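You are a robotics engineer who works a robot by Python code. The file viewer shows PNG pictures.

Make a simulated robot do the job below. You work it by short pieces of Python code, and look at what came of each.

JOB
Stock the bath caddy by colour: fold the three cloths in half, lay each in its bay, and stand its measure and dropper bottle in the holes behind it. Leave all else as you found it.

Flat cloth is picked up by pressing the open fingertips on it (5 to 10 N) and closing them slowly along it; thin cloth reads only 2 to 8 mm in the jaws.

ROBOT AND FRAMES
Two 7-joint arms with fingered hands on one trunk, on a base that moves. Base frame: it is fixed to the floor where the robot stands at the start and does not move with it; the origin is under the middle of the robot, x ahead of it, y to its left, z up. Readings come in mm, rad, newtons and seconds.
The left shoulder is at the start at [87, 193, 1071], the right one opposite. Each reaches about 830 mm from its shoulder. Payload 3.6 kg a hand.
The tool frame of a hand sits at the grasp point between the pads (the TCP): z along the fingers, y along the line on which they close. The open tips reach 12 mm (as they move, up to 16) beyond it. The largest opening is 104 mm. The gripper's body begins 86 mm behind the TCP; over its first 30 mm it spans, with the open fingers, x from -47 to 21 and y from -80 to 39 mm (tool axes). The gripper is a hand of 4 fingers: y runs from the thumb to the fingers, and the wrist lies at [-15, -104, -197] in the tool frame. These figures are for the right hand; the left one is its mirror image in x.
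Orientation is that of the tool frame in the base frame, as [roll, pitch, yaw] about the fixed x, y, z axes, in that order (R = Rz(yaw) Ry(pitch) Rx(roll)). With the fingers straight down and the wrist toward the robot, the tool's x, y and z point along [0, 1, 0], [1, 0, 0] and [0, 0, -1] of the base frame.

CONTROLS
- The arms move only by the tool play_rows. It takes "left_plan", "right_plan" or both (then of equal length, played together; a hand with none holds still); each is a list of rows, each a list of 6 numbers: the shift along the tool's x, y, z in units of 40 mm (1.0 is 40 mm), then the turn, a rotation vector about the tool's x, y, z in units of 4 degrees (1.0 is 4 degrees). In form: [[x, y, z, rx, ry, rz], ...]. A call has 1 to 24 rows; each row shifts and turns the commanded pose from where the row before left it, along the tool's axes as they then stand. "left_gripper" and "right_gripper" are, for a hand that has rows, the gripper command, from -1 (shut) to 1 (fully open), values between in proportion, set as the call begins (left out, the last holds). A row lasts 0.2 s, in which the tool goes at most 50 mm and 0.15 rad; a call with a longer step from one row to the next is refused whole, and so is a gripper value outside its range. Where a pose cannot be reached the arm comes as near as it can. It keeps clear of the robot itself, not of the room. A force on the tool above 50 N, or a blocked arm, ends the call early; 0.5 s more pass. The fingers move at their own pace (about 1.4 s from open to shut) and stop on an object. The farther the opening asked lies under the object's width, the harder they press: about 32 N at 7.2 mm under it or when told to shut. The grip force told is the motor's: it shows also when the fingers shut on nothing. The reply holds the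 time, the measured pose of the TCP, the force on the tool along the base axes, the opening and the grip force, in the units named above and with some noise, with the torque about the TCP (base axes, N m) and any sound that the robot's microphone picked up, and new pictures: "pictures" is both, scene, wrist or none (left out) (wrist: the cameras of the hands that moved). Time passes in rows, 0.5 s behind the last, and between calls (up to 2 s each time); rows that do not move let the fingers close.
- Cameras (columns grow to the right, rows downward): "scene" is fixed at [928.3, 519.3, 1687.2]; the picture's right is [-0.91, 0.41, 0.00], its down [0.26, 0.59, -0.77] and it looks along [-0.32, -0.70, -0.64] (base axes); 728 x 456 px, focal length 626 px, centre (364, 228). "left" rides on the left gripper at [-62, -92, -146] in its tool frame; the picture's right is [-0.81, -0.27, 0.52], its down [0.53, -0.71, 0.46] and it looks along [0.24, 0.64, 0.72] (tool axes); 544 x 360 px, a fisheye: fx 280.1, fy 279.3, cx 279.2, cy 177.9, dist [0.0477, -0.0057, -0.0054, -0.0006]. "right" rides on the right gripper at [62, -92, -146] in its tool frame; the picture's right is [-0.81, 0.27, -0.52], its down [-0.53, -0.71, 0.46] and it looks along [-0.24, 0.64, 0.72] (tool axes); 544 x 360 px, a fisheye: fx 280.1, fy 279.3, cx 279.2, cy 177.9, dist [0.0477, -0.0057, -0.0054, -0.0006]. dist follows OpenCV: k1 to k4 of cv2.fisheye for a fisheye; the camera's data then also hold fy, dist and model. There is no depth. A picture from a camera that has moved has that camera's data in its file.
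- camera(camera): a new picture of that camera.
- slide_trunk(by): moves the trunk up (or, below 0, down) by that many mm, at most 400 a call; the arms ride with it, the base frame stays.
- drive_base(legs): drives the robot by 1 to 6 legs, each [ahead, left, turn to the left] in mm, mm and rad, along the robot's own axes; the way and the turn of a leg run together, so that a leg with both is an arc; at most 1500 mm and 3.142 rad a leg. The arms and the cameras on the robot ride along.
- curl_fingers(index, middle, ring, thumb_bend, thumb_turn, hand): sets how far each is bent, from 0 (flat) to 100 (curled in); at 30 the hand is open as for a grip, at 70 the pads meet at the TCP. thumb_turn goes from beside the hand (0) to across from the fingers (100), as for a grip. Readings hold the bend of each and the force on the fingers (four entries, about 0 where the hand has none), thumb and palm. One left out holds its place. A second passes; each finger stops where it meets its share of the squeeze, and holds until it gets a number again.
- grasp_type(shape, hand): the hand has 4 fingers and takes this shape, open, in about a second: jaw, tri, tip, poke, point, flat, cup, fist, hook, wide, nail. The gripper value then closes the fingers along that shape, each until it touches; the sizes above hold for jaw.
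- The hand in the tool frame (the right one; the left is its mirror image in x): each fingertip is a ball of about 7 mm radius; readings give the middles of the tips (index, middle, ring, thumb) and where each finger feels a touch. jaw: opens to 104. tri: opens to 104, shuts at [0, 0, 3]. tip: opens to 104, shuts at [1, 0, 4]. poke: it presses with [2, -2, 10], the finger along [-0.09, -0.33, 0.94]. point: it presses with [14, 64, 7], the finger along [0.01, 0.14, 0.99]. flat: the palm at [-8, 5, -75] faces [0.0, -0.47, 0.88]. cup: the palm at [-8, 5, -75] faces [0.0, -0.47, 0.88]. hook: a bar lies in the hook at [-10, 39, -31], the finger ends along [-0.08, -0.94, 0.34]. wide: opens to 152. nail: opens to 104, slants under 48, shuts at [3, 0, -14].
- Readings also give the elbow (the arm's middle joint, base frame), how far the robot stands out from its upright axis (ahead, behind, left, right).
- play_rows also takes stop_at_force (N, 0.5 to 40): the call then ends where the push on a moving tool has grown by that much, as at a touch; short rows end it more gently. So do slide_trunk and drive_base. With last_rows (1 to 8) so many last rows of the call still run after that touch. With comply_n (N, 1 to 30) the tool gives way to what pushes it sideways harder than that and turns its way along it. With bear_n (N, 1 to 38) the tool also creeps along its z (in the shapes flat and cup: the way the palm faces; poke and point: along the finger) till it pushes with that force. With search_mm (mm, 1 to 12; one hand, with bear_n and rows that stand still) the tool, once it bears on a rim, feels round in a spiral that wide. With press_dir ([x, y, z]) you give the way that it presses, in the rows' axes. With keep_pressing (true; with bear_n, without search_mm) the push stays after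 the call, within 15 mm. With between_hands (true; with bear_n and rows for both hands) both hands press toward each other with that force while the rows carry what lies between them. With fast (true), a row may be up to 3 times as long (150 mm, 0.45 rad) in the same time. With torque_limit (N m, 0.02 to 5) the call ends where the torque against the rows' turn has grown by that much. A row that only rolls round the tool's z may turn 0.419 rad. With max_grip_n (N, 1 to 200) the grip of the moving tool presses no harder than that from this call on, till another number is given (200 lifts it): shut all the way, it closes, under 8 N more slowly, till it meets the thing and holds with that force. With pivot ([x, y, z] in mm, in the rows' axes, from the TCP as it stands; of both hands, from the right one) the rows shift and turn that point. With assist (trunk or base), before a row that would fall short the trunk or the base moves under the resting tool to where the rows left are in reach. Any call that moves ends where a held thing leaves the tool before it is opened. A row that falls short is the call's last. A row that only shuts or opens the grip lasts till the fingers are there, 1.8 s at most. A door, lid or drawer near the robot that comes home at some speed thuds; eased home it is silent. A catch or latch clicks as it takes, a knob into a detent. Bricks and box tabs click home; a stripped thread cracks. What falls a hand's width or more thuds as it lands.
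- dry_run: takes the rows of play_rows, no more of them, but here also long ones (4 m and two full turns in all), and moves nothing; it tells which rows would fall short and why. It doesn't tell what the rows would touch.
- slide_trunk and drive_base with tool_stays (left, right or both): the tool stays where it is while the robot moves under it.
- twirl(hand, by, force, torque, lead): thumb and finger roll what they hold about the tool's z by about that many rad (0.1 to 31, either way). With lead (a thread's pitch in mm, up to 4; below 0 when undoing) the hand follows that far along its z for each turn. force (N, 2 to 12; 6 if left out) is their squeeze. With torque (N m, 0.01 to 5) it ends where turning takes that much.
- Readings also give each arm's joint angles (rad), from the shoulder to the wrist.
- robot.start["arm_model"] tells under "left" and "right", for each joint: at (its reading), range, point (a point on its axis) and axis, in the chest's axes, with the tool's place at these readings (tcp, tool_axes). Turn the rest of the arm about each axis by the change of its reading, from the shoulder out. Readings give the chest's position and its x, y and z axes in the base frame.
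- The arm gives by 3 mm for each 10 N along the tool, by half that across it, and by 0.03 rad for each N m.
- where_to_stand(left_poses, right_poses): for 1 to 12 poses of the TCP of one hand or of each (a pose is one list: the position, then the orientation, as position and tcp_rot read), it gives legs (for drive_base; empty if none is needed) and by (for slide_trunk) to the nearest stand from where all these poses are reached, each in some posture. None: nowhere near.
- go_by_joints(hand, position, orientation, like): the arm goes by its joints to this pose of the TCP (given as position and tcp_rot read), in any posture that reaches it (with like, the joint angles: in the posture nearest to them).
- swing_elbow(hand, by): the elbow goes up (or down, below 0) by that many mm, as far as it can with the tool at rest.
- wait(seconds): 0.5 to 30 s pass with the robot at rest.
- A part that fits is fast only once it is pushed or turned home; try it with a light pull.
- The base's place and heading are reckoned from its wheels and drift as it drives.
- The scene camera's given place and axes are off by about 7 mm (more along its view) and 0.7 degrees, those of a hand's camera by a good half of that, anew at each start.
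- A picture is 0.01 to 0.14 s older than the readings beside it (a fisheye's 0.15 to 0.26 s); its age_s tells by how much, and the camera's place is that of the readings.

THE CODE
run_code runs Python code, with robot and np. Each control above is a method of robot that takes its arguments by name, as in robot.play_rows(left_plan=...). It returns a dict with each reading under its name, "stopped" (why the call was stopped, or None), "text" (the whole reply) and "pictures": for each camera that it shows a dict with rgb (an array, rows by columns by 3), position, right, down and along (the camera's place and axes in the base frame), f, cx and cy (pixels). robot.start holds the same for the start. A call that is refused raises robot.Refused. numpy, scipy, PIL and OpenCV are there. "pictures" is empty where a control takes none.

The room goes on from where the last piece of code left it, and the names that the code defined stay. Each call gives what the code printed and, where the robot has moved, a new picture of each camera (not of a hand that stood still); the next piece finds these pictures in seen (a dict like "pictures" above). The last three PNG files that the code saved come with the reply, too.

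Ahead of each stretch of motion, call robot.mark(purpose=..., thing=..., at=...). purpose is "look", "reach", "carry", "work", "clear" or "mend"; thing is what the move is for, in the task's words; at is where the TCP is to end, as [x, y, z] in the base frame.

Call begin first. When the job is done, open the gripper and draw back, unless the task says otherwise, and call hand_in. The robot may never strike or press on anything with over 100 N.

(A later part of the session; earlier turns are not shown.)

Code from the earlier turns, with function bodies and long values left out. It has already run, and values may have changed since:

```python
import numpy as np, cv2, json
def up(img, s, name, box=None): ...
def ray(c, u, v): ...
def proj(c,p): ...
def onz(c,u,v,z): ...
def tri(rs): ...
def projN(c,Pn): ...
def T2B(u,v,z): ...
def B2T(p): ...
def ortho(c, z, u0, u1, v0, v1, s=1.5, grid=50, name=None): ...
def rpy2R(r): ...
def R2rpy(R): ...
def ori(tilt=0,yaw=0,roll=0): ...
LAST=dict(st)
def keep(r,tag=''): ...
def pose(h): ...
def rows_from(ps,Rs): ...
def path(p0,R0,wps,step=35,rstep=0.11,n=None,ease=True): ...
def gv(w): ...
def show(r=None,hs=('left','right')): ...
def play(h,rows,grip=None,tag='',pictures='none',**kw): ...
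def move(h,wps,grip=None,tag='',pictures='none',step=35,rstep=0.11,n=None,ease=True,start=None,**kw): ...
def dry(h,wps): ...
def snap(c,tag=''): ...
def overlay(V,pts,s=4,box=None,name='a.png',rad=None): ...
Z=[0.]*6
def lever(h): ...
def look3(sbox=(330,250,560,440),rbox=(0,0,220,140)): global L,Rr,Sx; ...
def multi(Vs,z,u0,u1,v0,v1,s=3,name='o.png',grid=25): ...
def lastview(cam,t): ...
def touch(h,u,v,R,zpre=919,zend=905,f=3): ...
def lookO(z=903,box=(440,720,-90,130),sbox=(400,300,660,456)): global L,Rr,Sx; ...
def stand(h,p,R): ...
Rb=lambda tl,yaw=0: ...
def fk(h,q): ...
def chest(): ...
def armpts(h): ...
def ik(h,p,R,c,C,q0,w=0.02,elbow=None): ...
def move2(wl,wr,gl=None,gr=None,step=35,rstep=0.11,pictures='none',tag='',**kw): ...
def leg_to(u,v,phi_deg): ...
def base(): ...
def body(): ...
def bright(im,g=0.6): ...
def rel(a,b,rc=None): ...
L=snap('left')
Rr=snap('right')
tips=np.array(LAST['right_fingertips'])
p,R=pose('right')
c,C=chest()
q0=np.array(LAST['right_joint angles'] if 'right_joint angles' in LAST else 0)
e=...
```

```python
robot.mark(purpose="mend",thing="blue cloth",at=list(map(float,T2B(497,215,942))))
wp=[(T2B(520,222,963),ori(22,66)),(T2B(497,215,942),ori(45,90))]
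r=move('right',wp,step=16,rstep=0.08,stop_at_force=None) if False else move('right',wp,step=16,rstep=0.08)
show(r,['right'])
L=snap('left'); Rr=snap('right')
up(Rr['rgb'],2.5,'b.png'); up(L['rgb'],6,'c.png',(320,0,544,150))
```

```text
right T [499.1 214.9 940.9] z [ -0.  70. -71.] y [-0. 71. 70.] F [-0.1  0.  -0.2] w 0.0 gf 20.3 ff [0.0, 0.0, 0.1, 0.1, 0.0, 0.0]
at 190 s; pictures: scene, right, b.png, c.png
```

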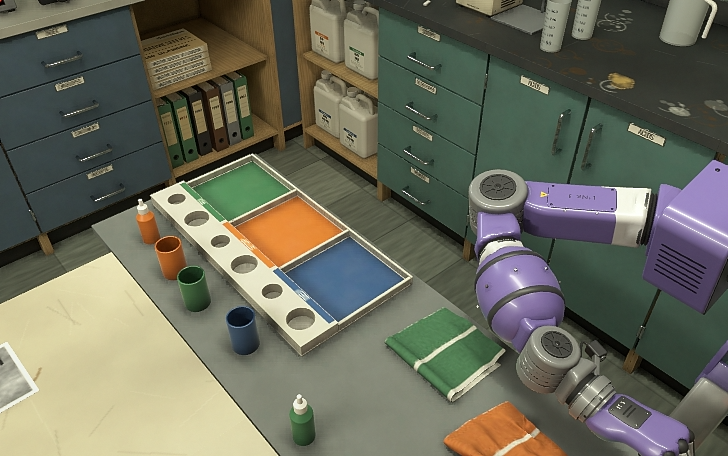

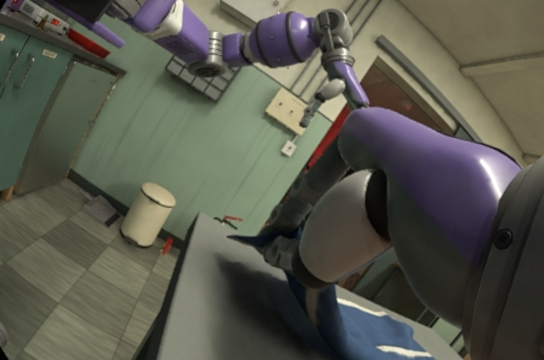

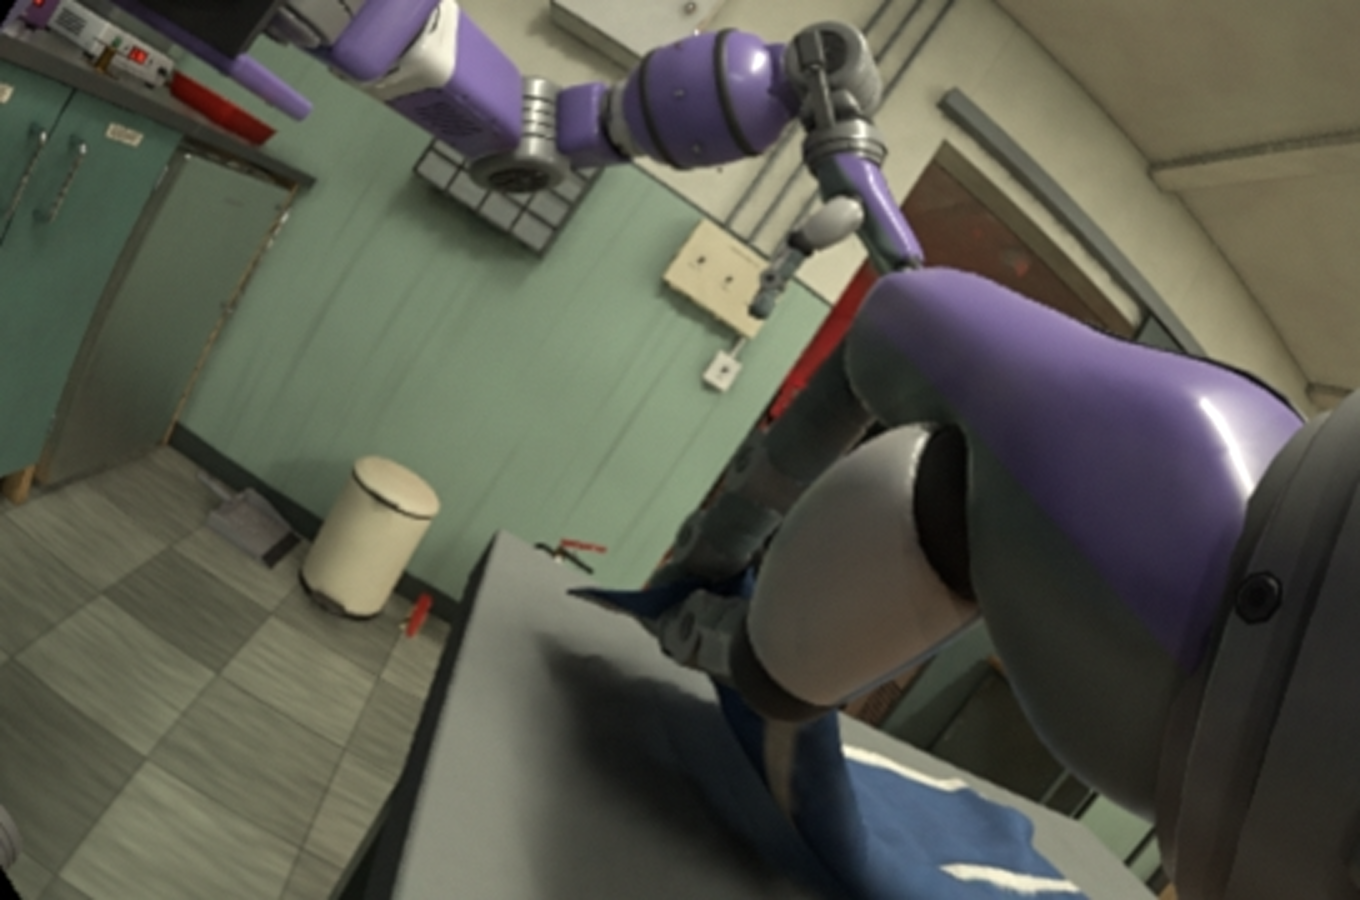

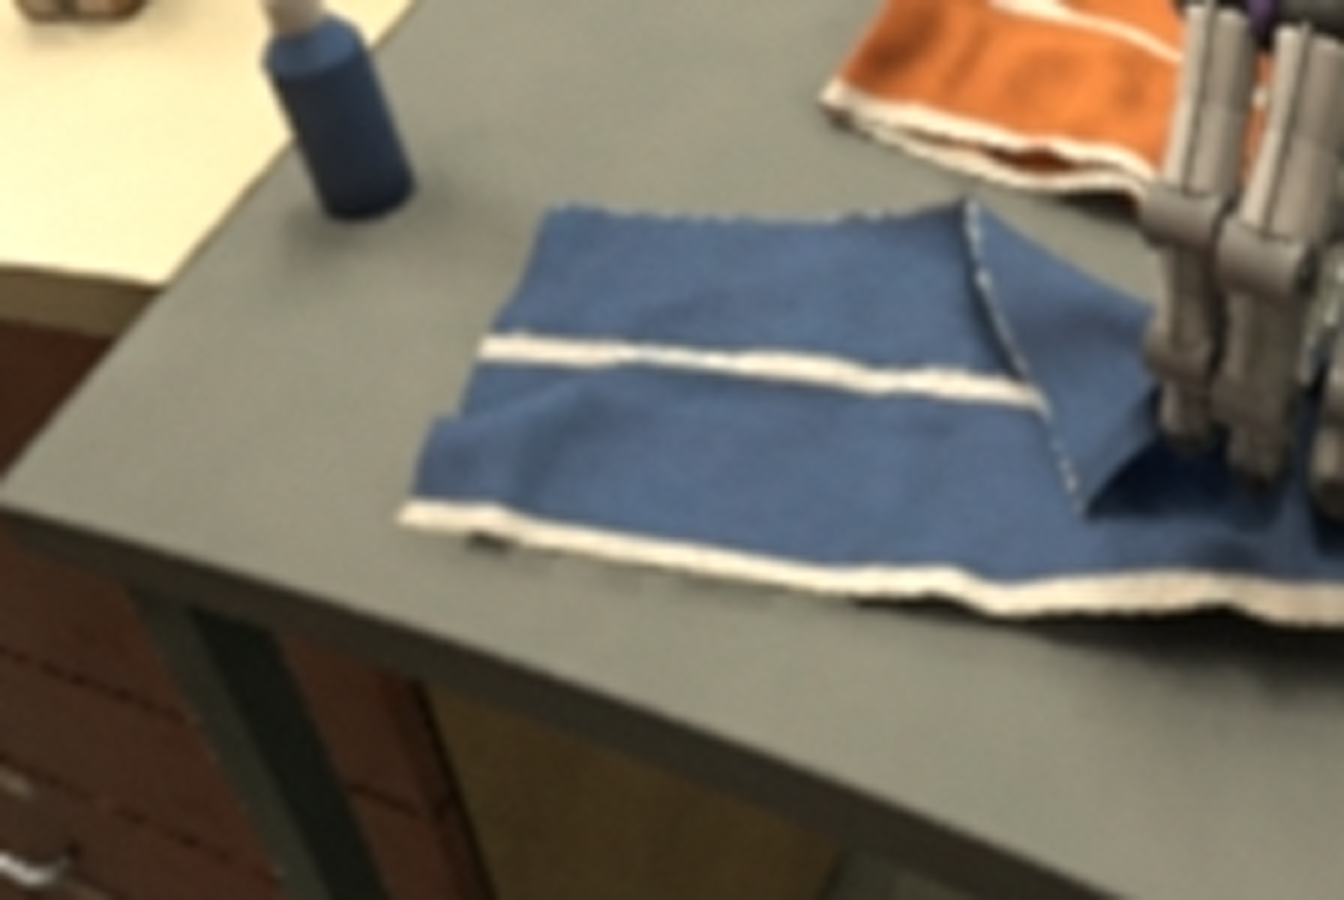

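```python
robot.mark(purpose="clear",thing="blue cloth",at=list(map(float,T2B(455,200,985))))
r=play('right',[Z,Z],grip=gv(26),max_grip_n=200)
wp=[(T2B(455,212,940),ori(45,90)),(T2B(450,200,975),ori(32,84))]
r=move('right',wp,step=14,rstep=0.08)
show(r,['right'])
L=snap('left'); Rr=snap('right')
up(Rr['rgb'],2.5,'b.png'); up(L['rgb'],6,'c.png',(320,0,544,150)); multi([L,Rr],905,430,760,80,320,s=2.6)
```

```text
right T [449.4 197.9 975.6] z [  5.  53. -84.] y [ 9. 84. 54.] F [ 1.  -1.  -0.2] w 28.3 gf 0.1 ff [0.0, 0.1, 0.2, 0.0, 0.0, 0.0]
at 193 s; pictures: scene, right, b.png, c.png, o.png
```

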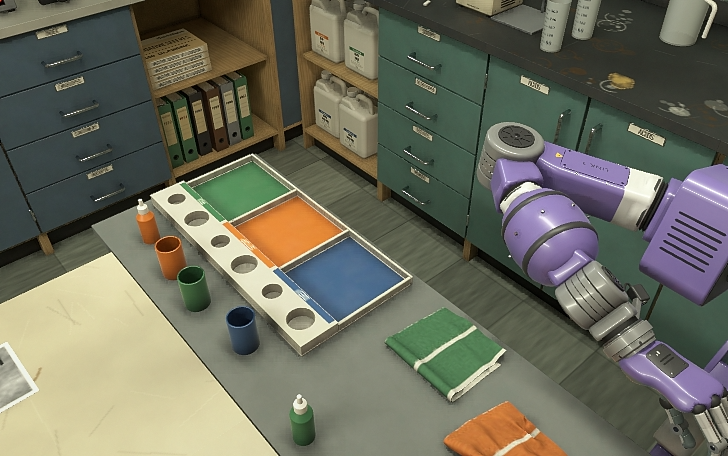

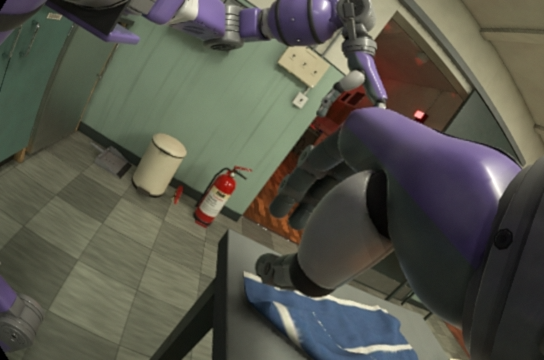

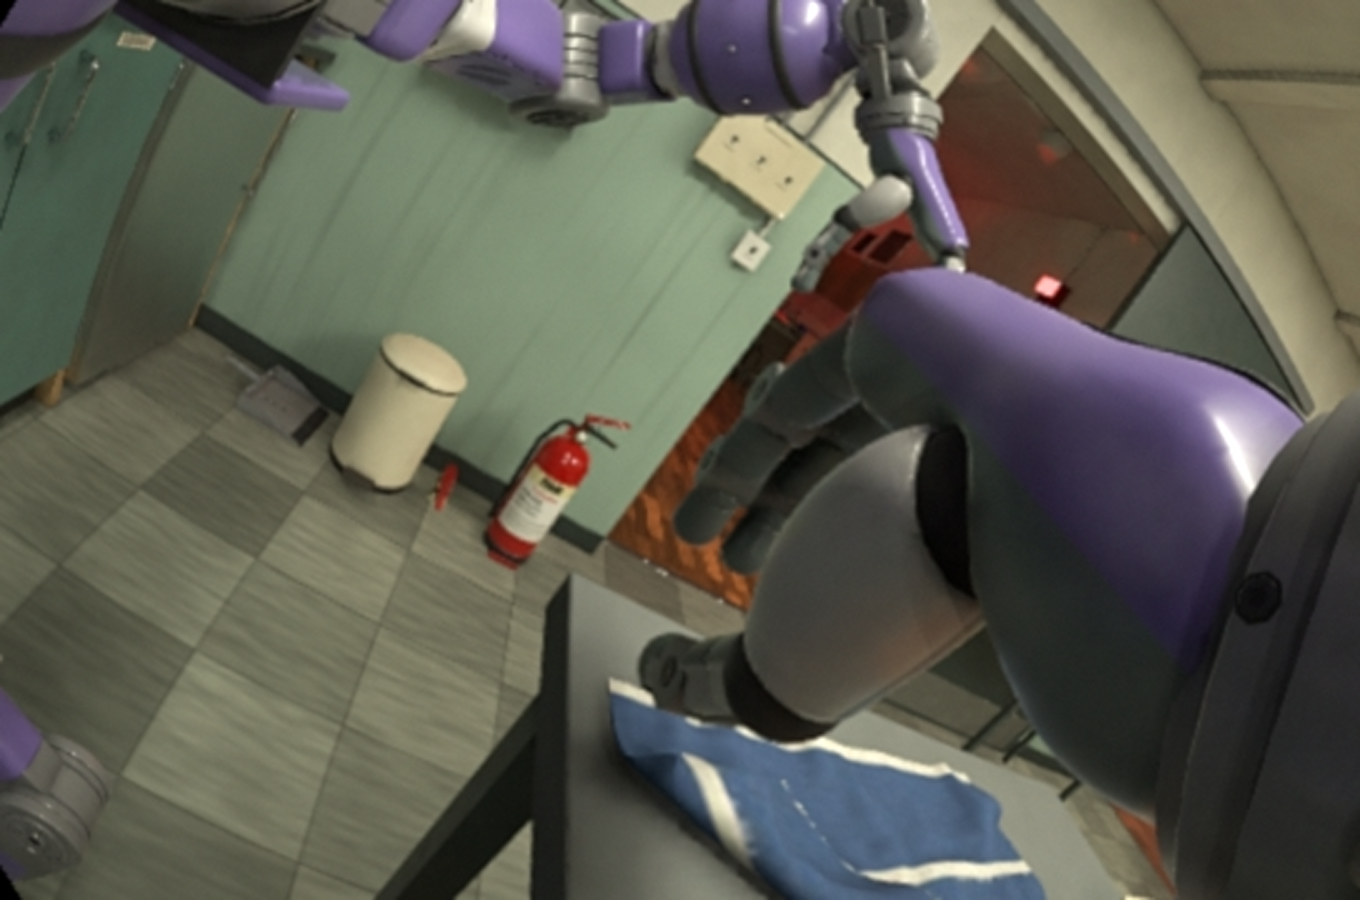

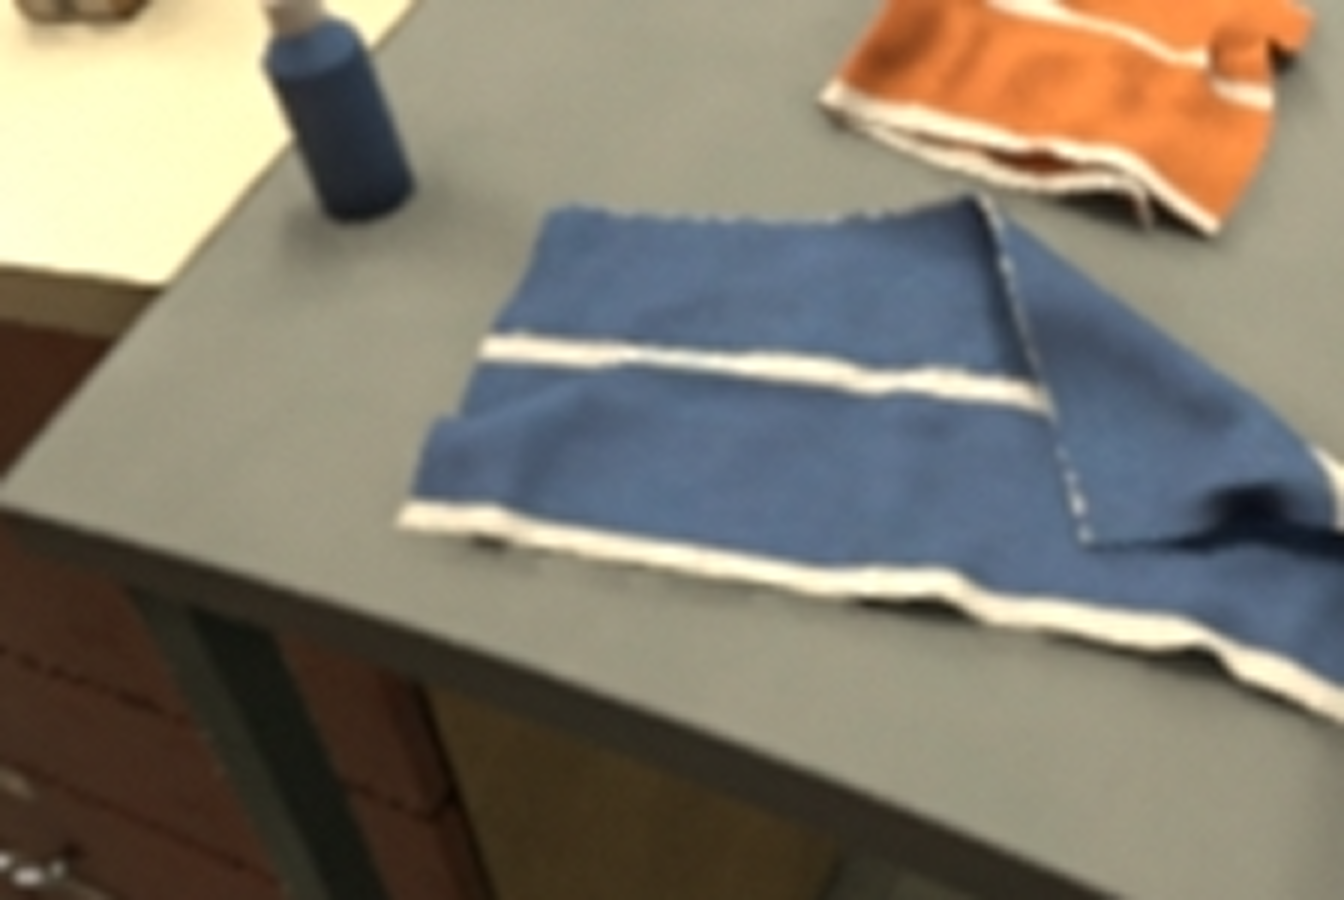

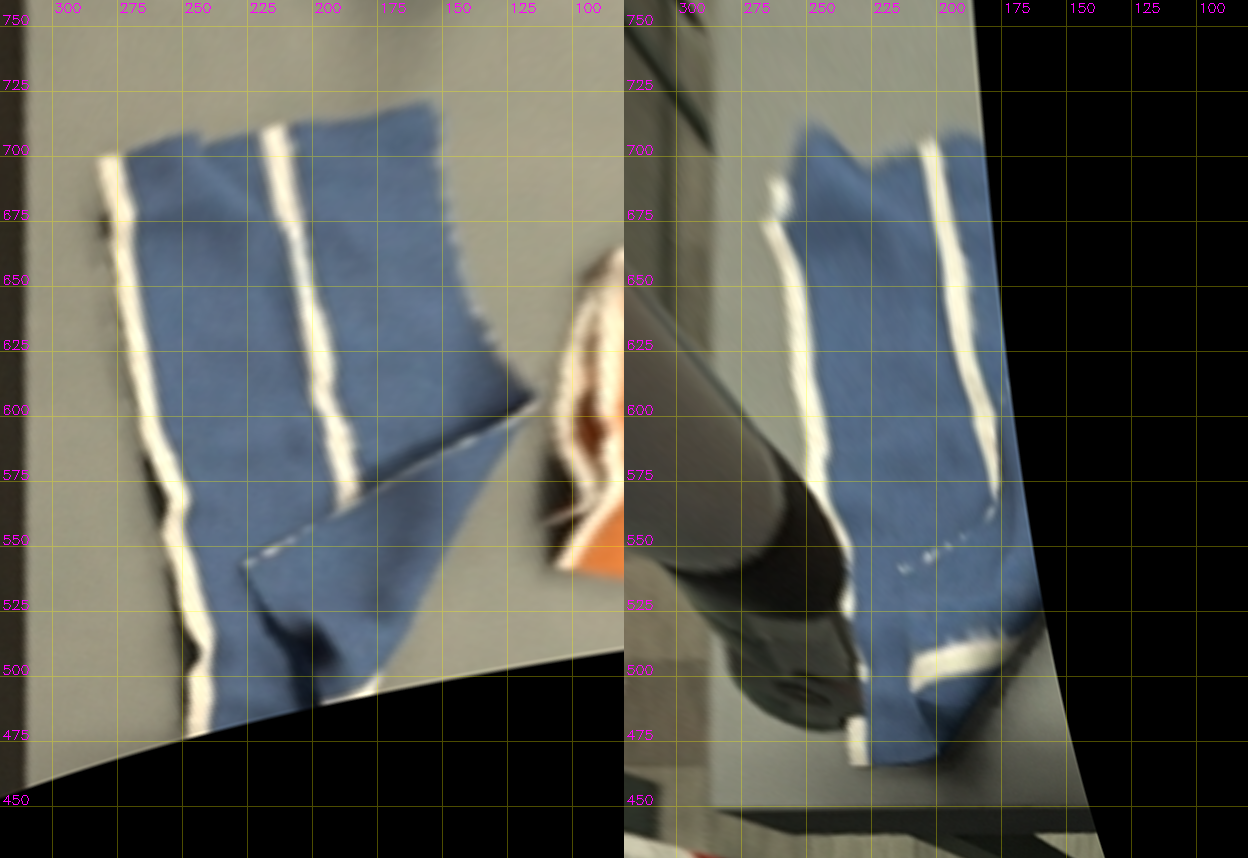

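```python
c,e=tri([ray(L,320+1085/6,545/6),ray(Rr,782/2.5,780/2.5)]); print(B2T(c),e)
print(LAST['right_fingertips'])
def tipT(h,i):
    p,R=pose(h); return B2T(p+R@np.array(LAST[h+'_fingertips'][i]))
Rd=ori(13,58)
th=np.array([0,-27.,2.5])
tgt=T2B(536,208,935)
P=tgt-Rd@th
print(B2T(P)); print(dry('right',[(P,Rd),(P+T2B(0,0,-25),Rd),(P+T2B(-55,-90,-25),Rd)]).split('\n')[0])
robot.mark(purpose="mend",thing="blue cloth",at=list(map(float,P)))
r=move('right',[(T2B(500,215,975),ori(22,70)),(P,Rd)],grip=gv(40),step=20,rstep=0.09)
show(r,['right']); print(tipT('right',3),tipT('right',0),LAST['right_fingertips'])
L=snap('left'); Rr=snap('right')
up(Rr['rgb'],6,'b.png',(170,200,400,360)); up(L['rgb'],6,'c.png',(320,0,544,150)); multi([L,Rr],904,430,760,80,320,s=2.6)
```

```text
[545.4 220.4 899.1] [1.3, 1.3]
[[6.3, 21.1, 2.9], [-11.0, 19.8, 4.0], [-28.4, 19.6, 0.2], [-0.1, -21.3, 3.0]]
[549.6 229.8 943.5]
every row is in reach
right T [548.9 230.9 942.6] z [ 12.  19. -97.] y [52. 82. 23.] F [-0.   0.3 -0.6] w 40.8 gf 0.1 ff [0.0, 0.1, 0.0, 0.0, 0.1, 0.1]
[534.8 208.8 933. ] [559.  256.6 945.6] [[5.2, 27.1, 3.2], [-10.8, 27.4, 3.4], [-28.3, 26.7, -0.3], [0.2, -27.7, 3.4]]
at 196 s; pictures: scene, right, b.png, c.png, o.png
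```

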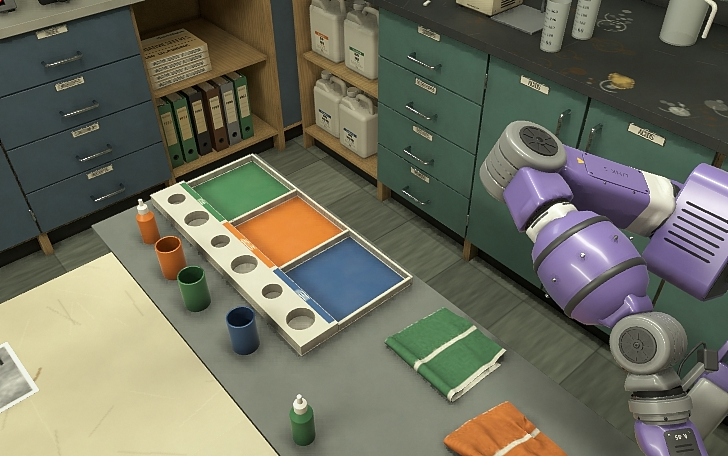

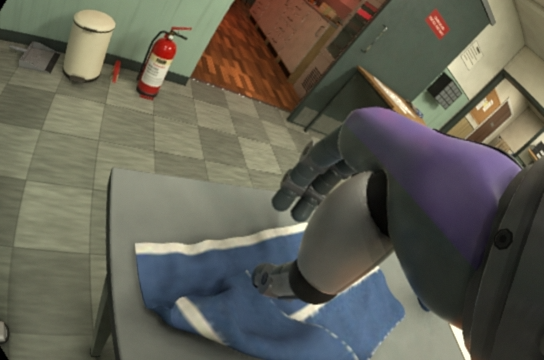

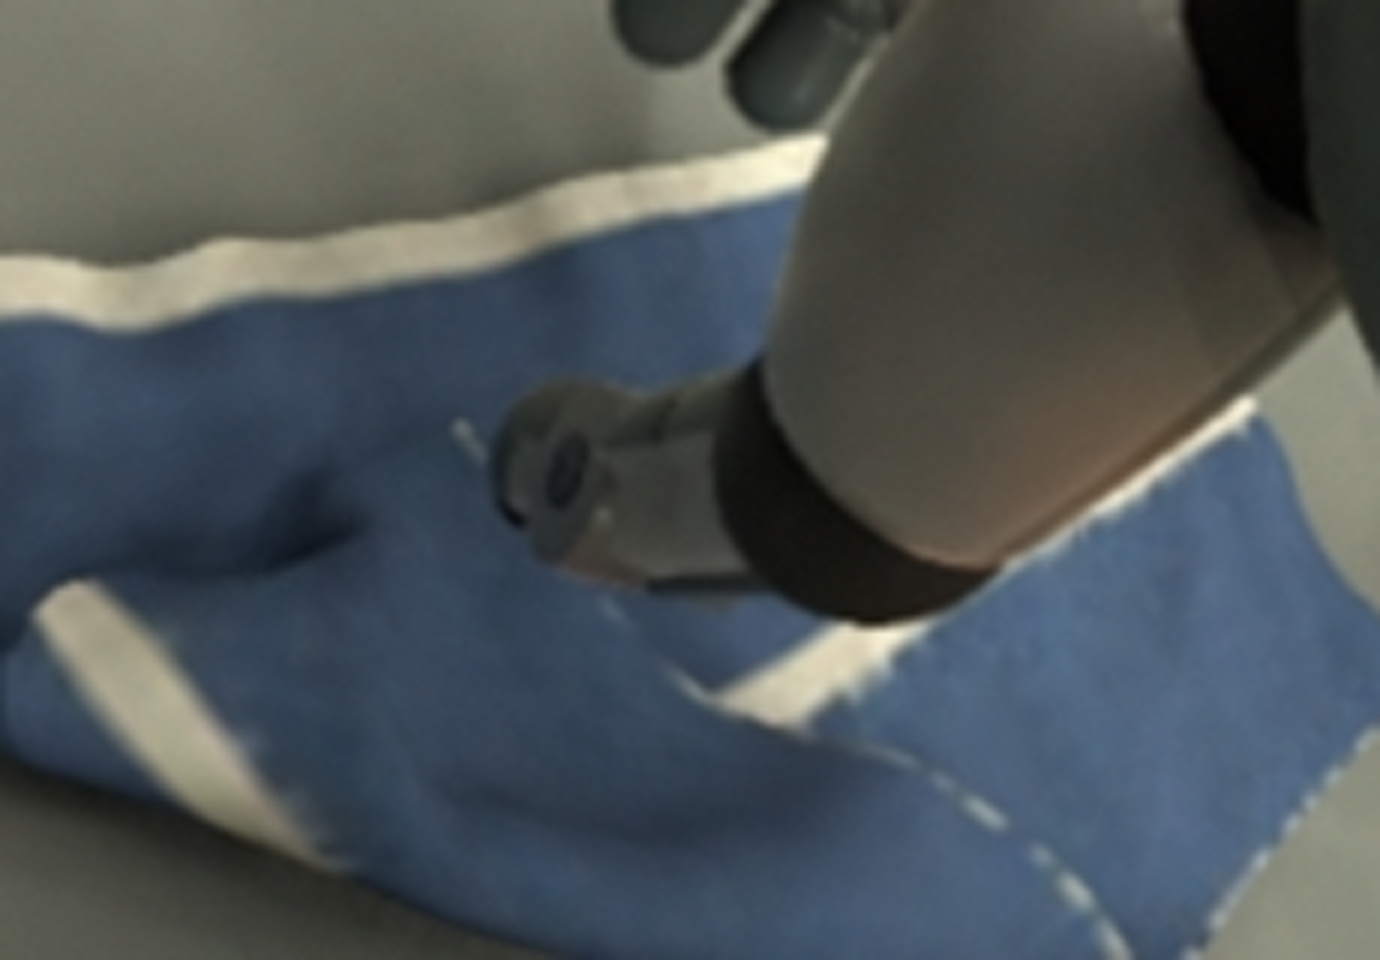

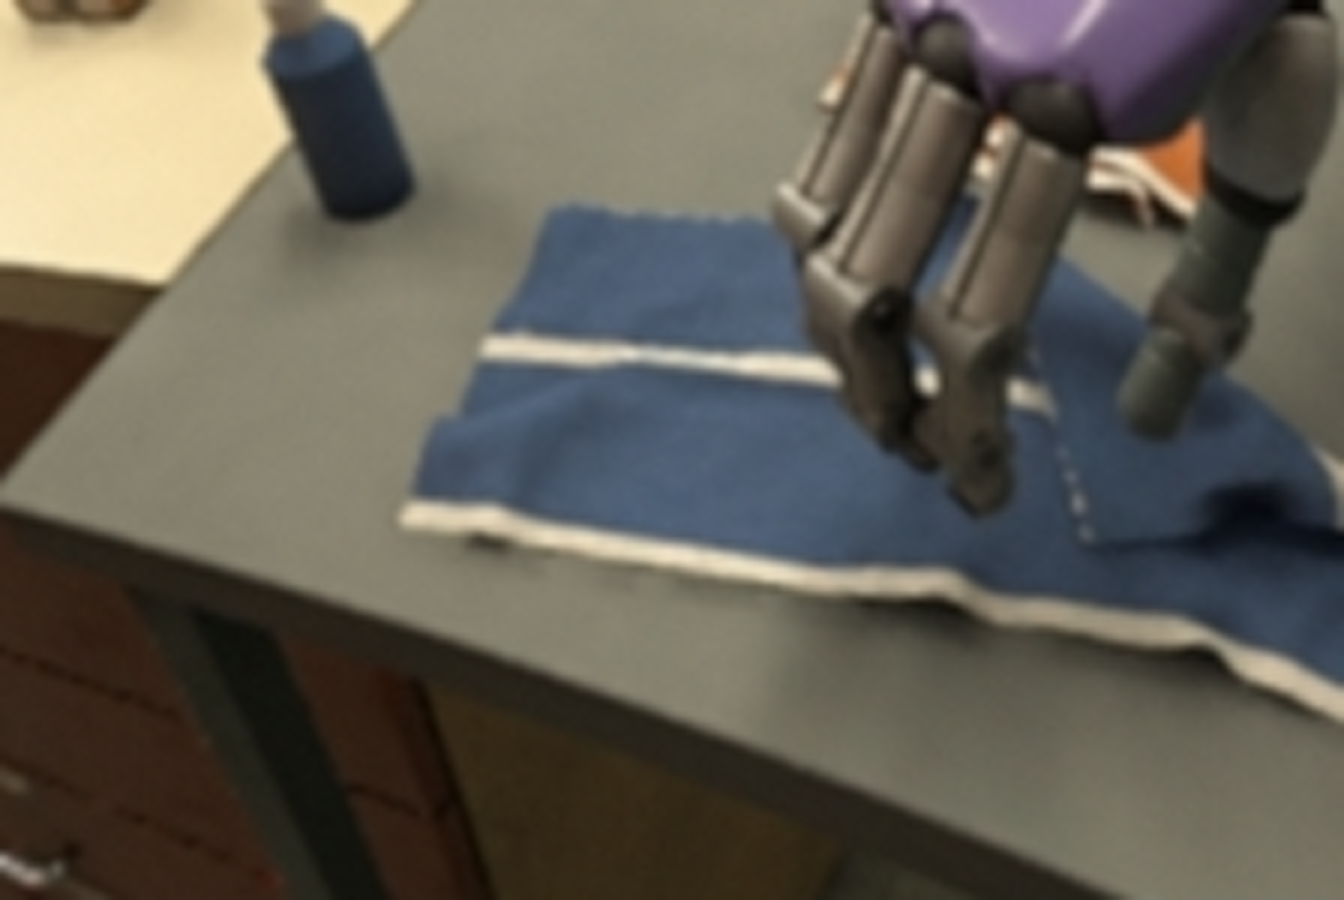

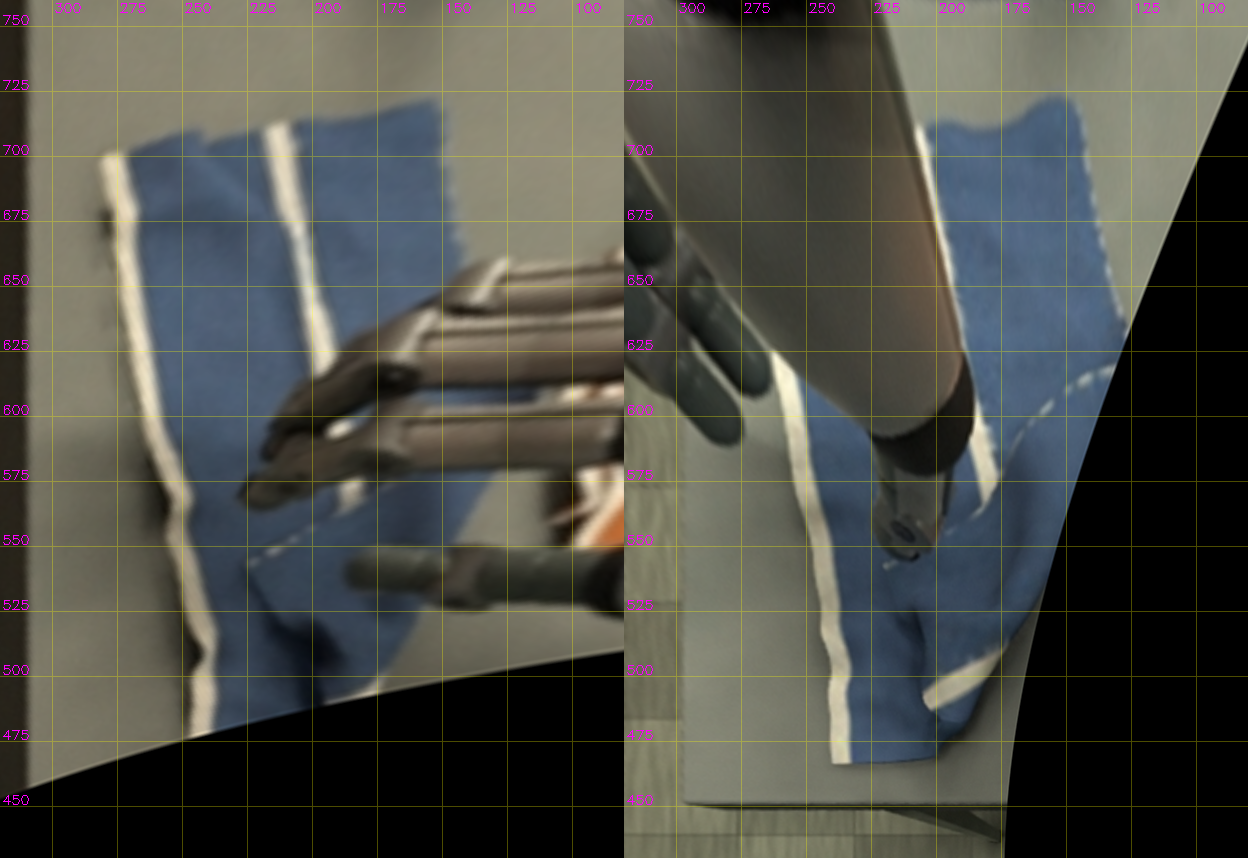

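```python
robot.mark(purpose="mend",thing="blue cloth",at=list(map(float,T2B(520,180,921))))
r=touch('right',549.5,227.5,Rd,zpre=926,zend=914,f=1.5)
show(r,['right']); print(tipT('right',3))
p,R=pose('right'); z0=p[2]
d=T2B(-0.52,-0.85,0)
r=move('right',[(p+d*55,Rd)],step=8,ease=False)
show(r,['right']); print(tipT('right',3))
L=snap('left'); Rr=snap('right')
up(Rr['rgb'],6,'b.png',(170,200,400,360)); up(L['rgb'],6,'c.png',(320,0,544,150)); multi([L,Rr],904,430,760,80,320,s=2.6)
```

```text
STOPPED: stopped in row 4 (right hand): the force on the tool changed by as much as was asked; the commanded pose now lies on the row's line, as far along as the tool got
right T [549.4 226.9 919.5] z [ 12.  19. -97.] y [52. 82. 23.] F [ 0.3 -0.1  0.5] w 40.9 gf 0.0 ff [0.1, 0.0, 0.0, 0.0, 0.1, 0.0]
[536.1 205.1 909.5]
right T [520.2 180.3 919.7] z [ 12.  19. -97.] y [52. 83. 23.] F [0.9 0.7 3. ] w 40.2 gf 0.0 ff [0.0, 0.0, 0.0, 0.0, 0.0, 0.1]
[506.3 157.7 910. ]
at 200 s; pictures: scene, right, b.png, c.png, o.png
```

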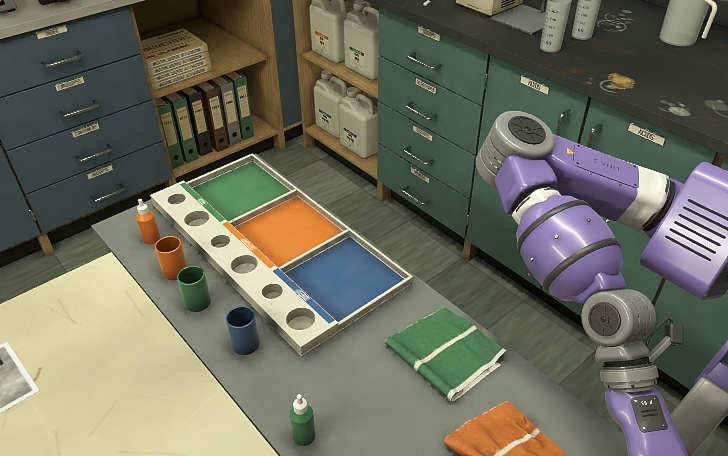

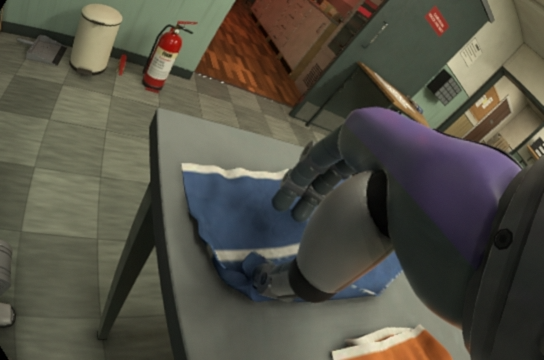

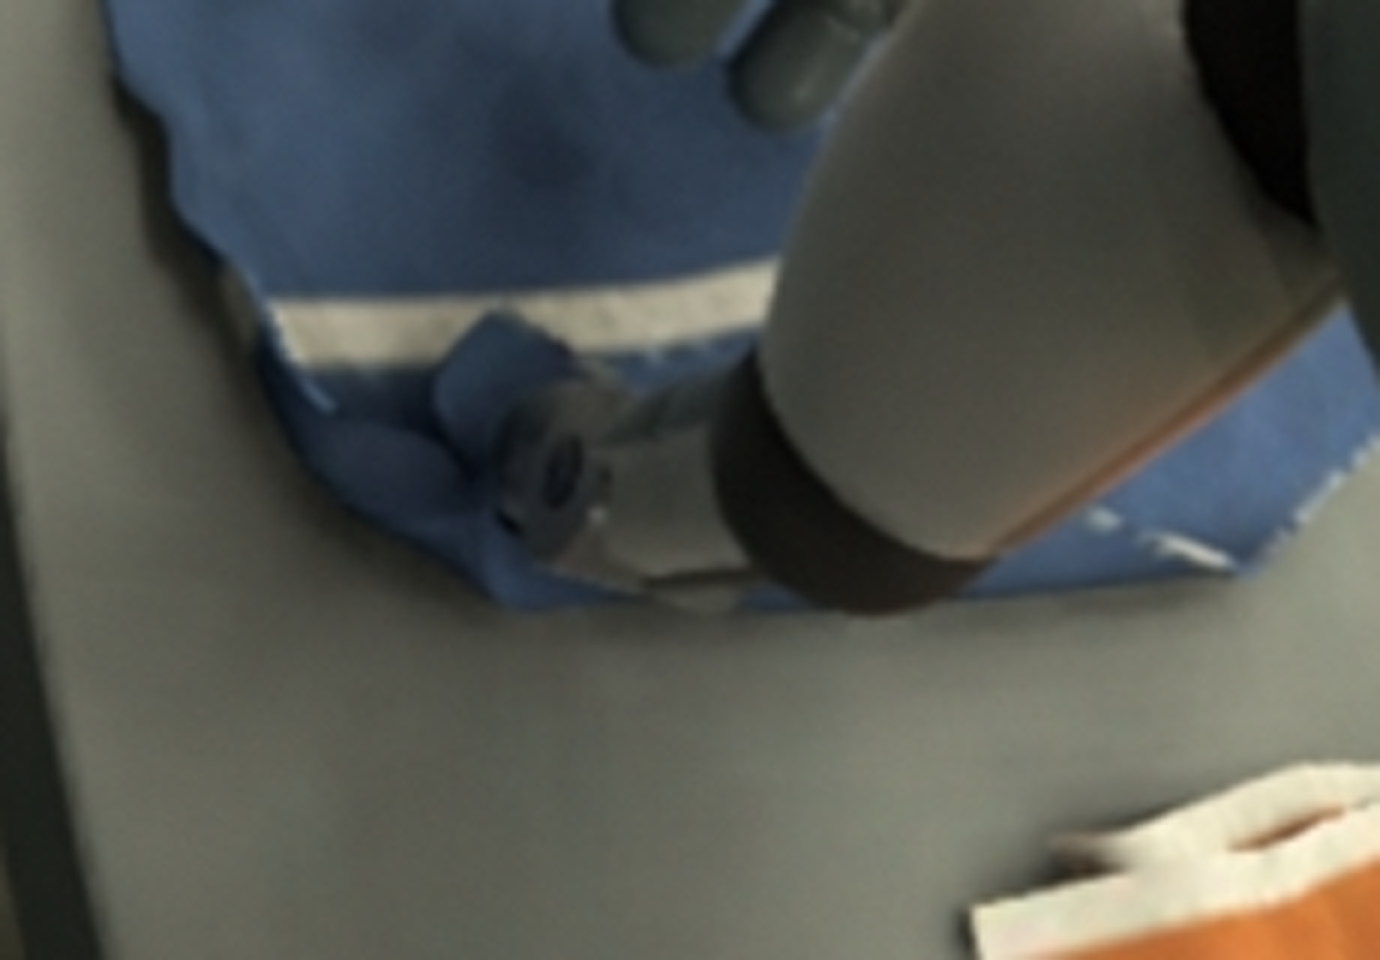

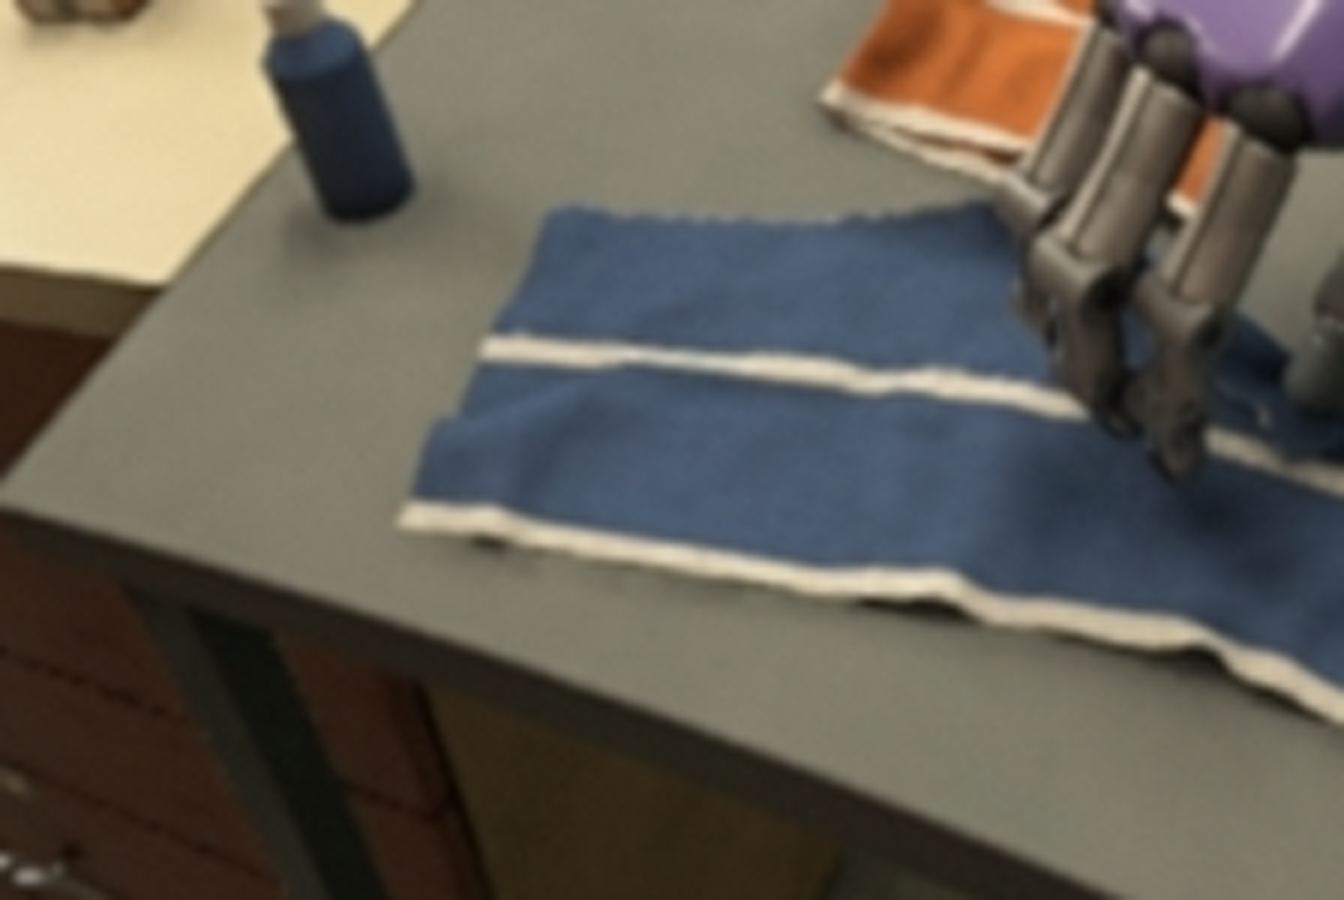

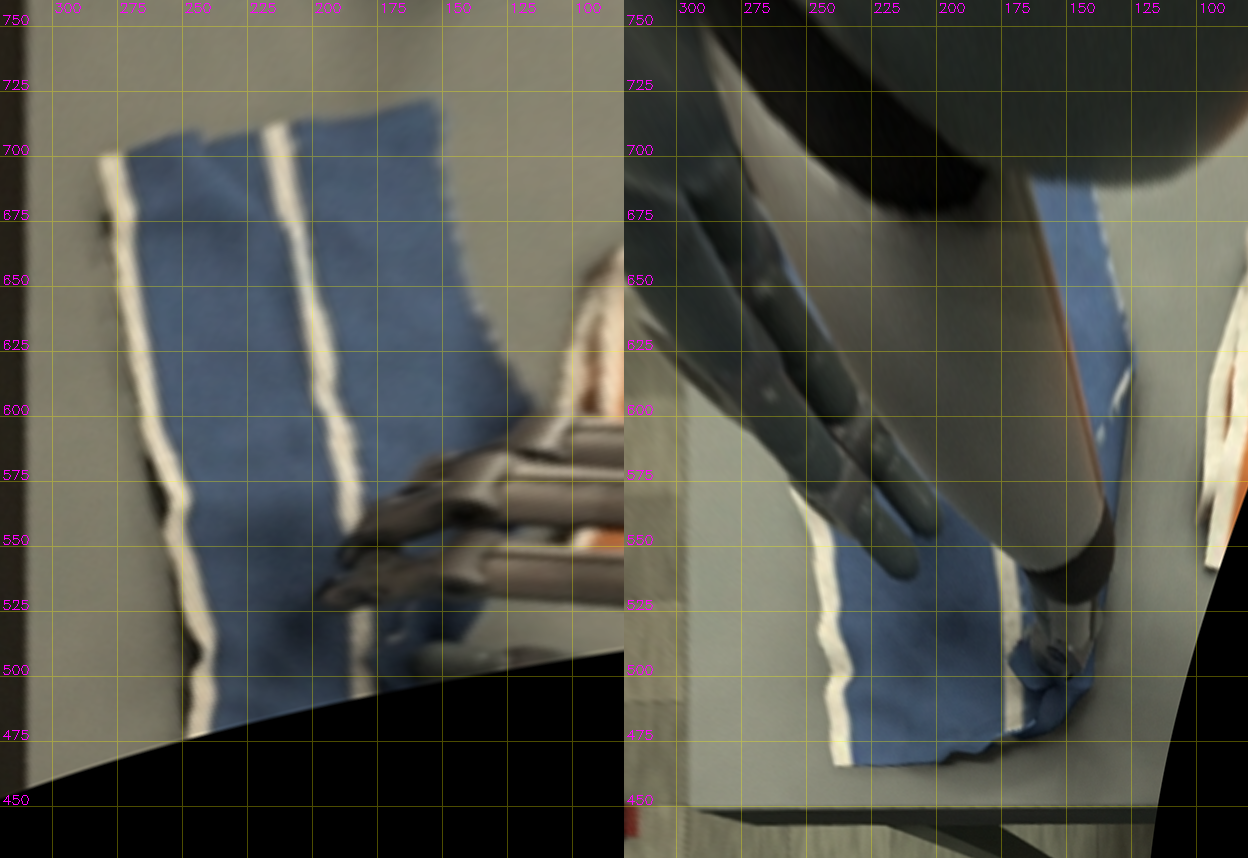

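```python
p,R=pose('right'); p[2]=919.7
d=T2B(-0.5,-0.866,0)
robot.mark(purpose="mend",thing="blue cloth",at=list(map(float,p+d*42)))
r=move('right',[(p+d*42,Rd)],step=7,ease=False)
show(r,['right']); print(tipT('right',3))
L=snap('left'); Rr=snap('right')
up(Rr['rgb'],6,'b.png',(170,170,400,330)); up(L['rgb'],6,'c.png',(320,0,544,150)); multi([L,Rr],904,430,760,80,320,s=2.6)
```

```text
right T [498.2 141.6 921. ] z [ 11.  19. -98.] y [52. 83. 22.] F [ 0.6  0.2 -0.2] w 41.9 gf 0.1 ff [0.0, 0.0, 0.0, 0.1, 0.1, 0.1]
[483.8 118.  912.2]
at 202 s; pictures: scene, right, b.png, c.png, o.png
```

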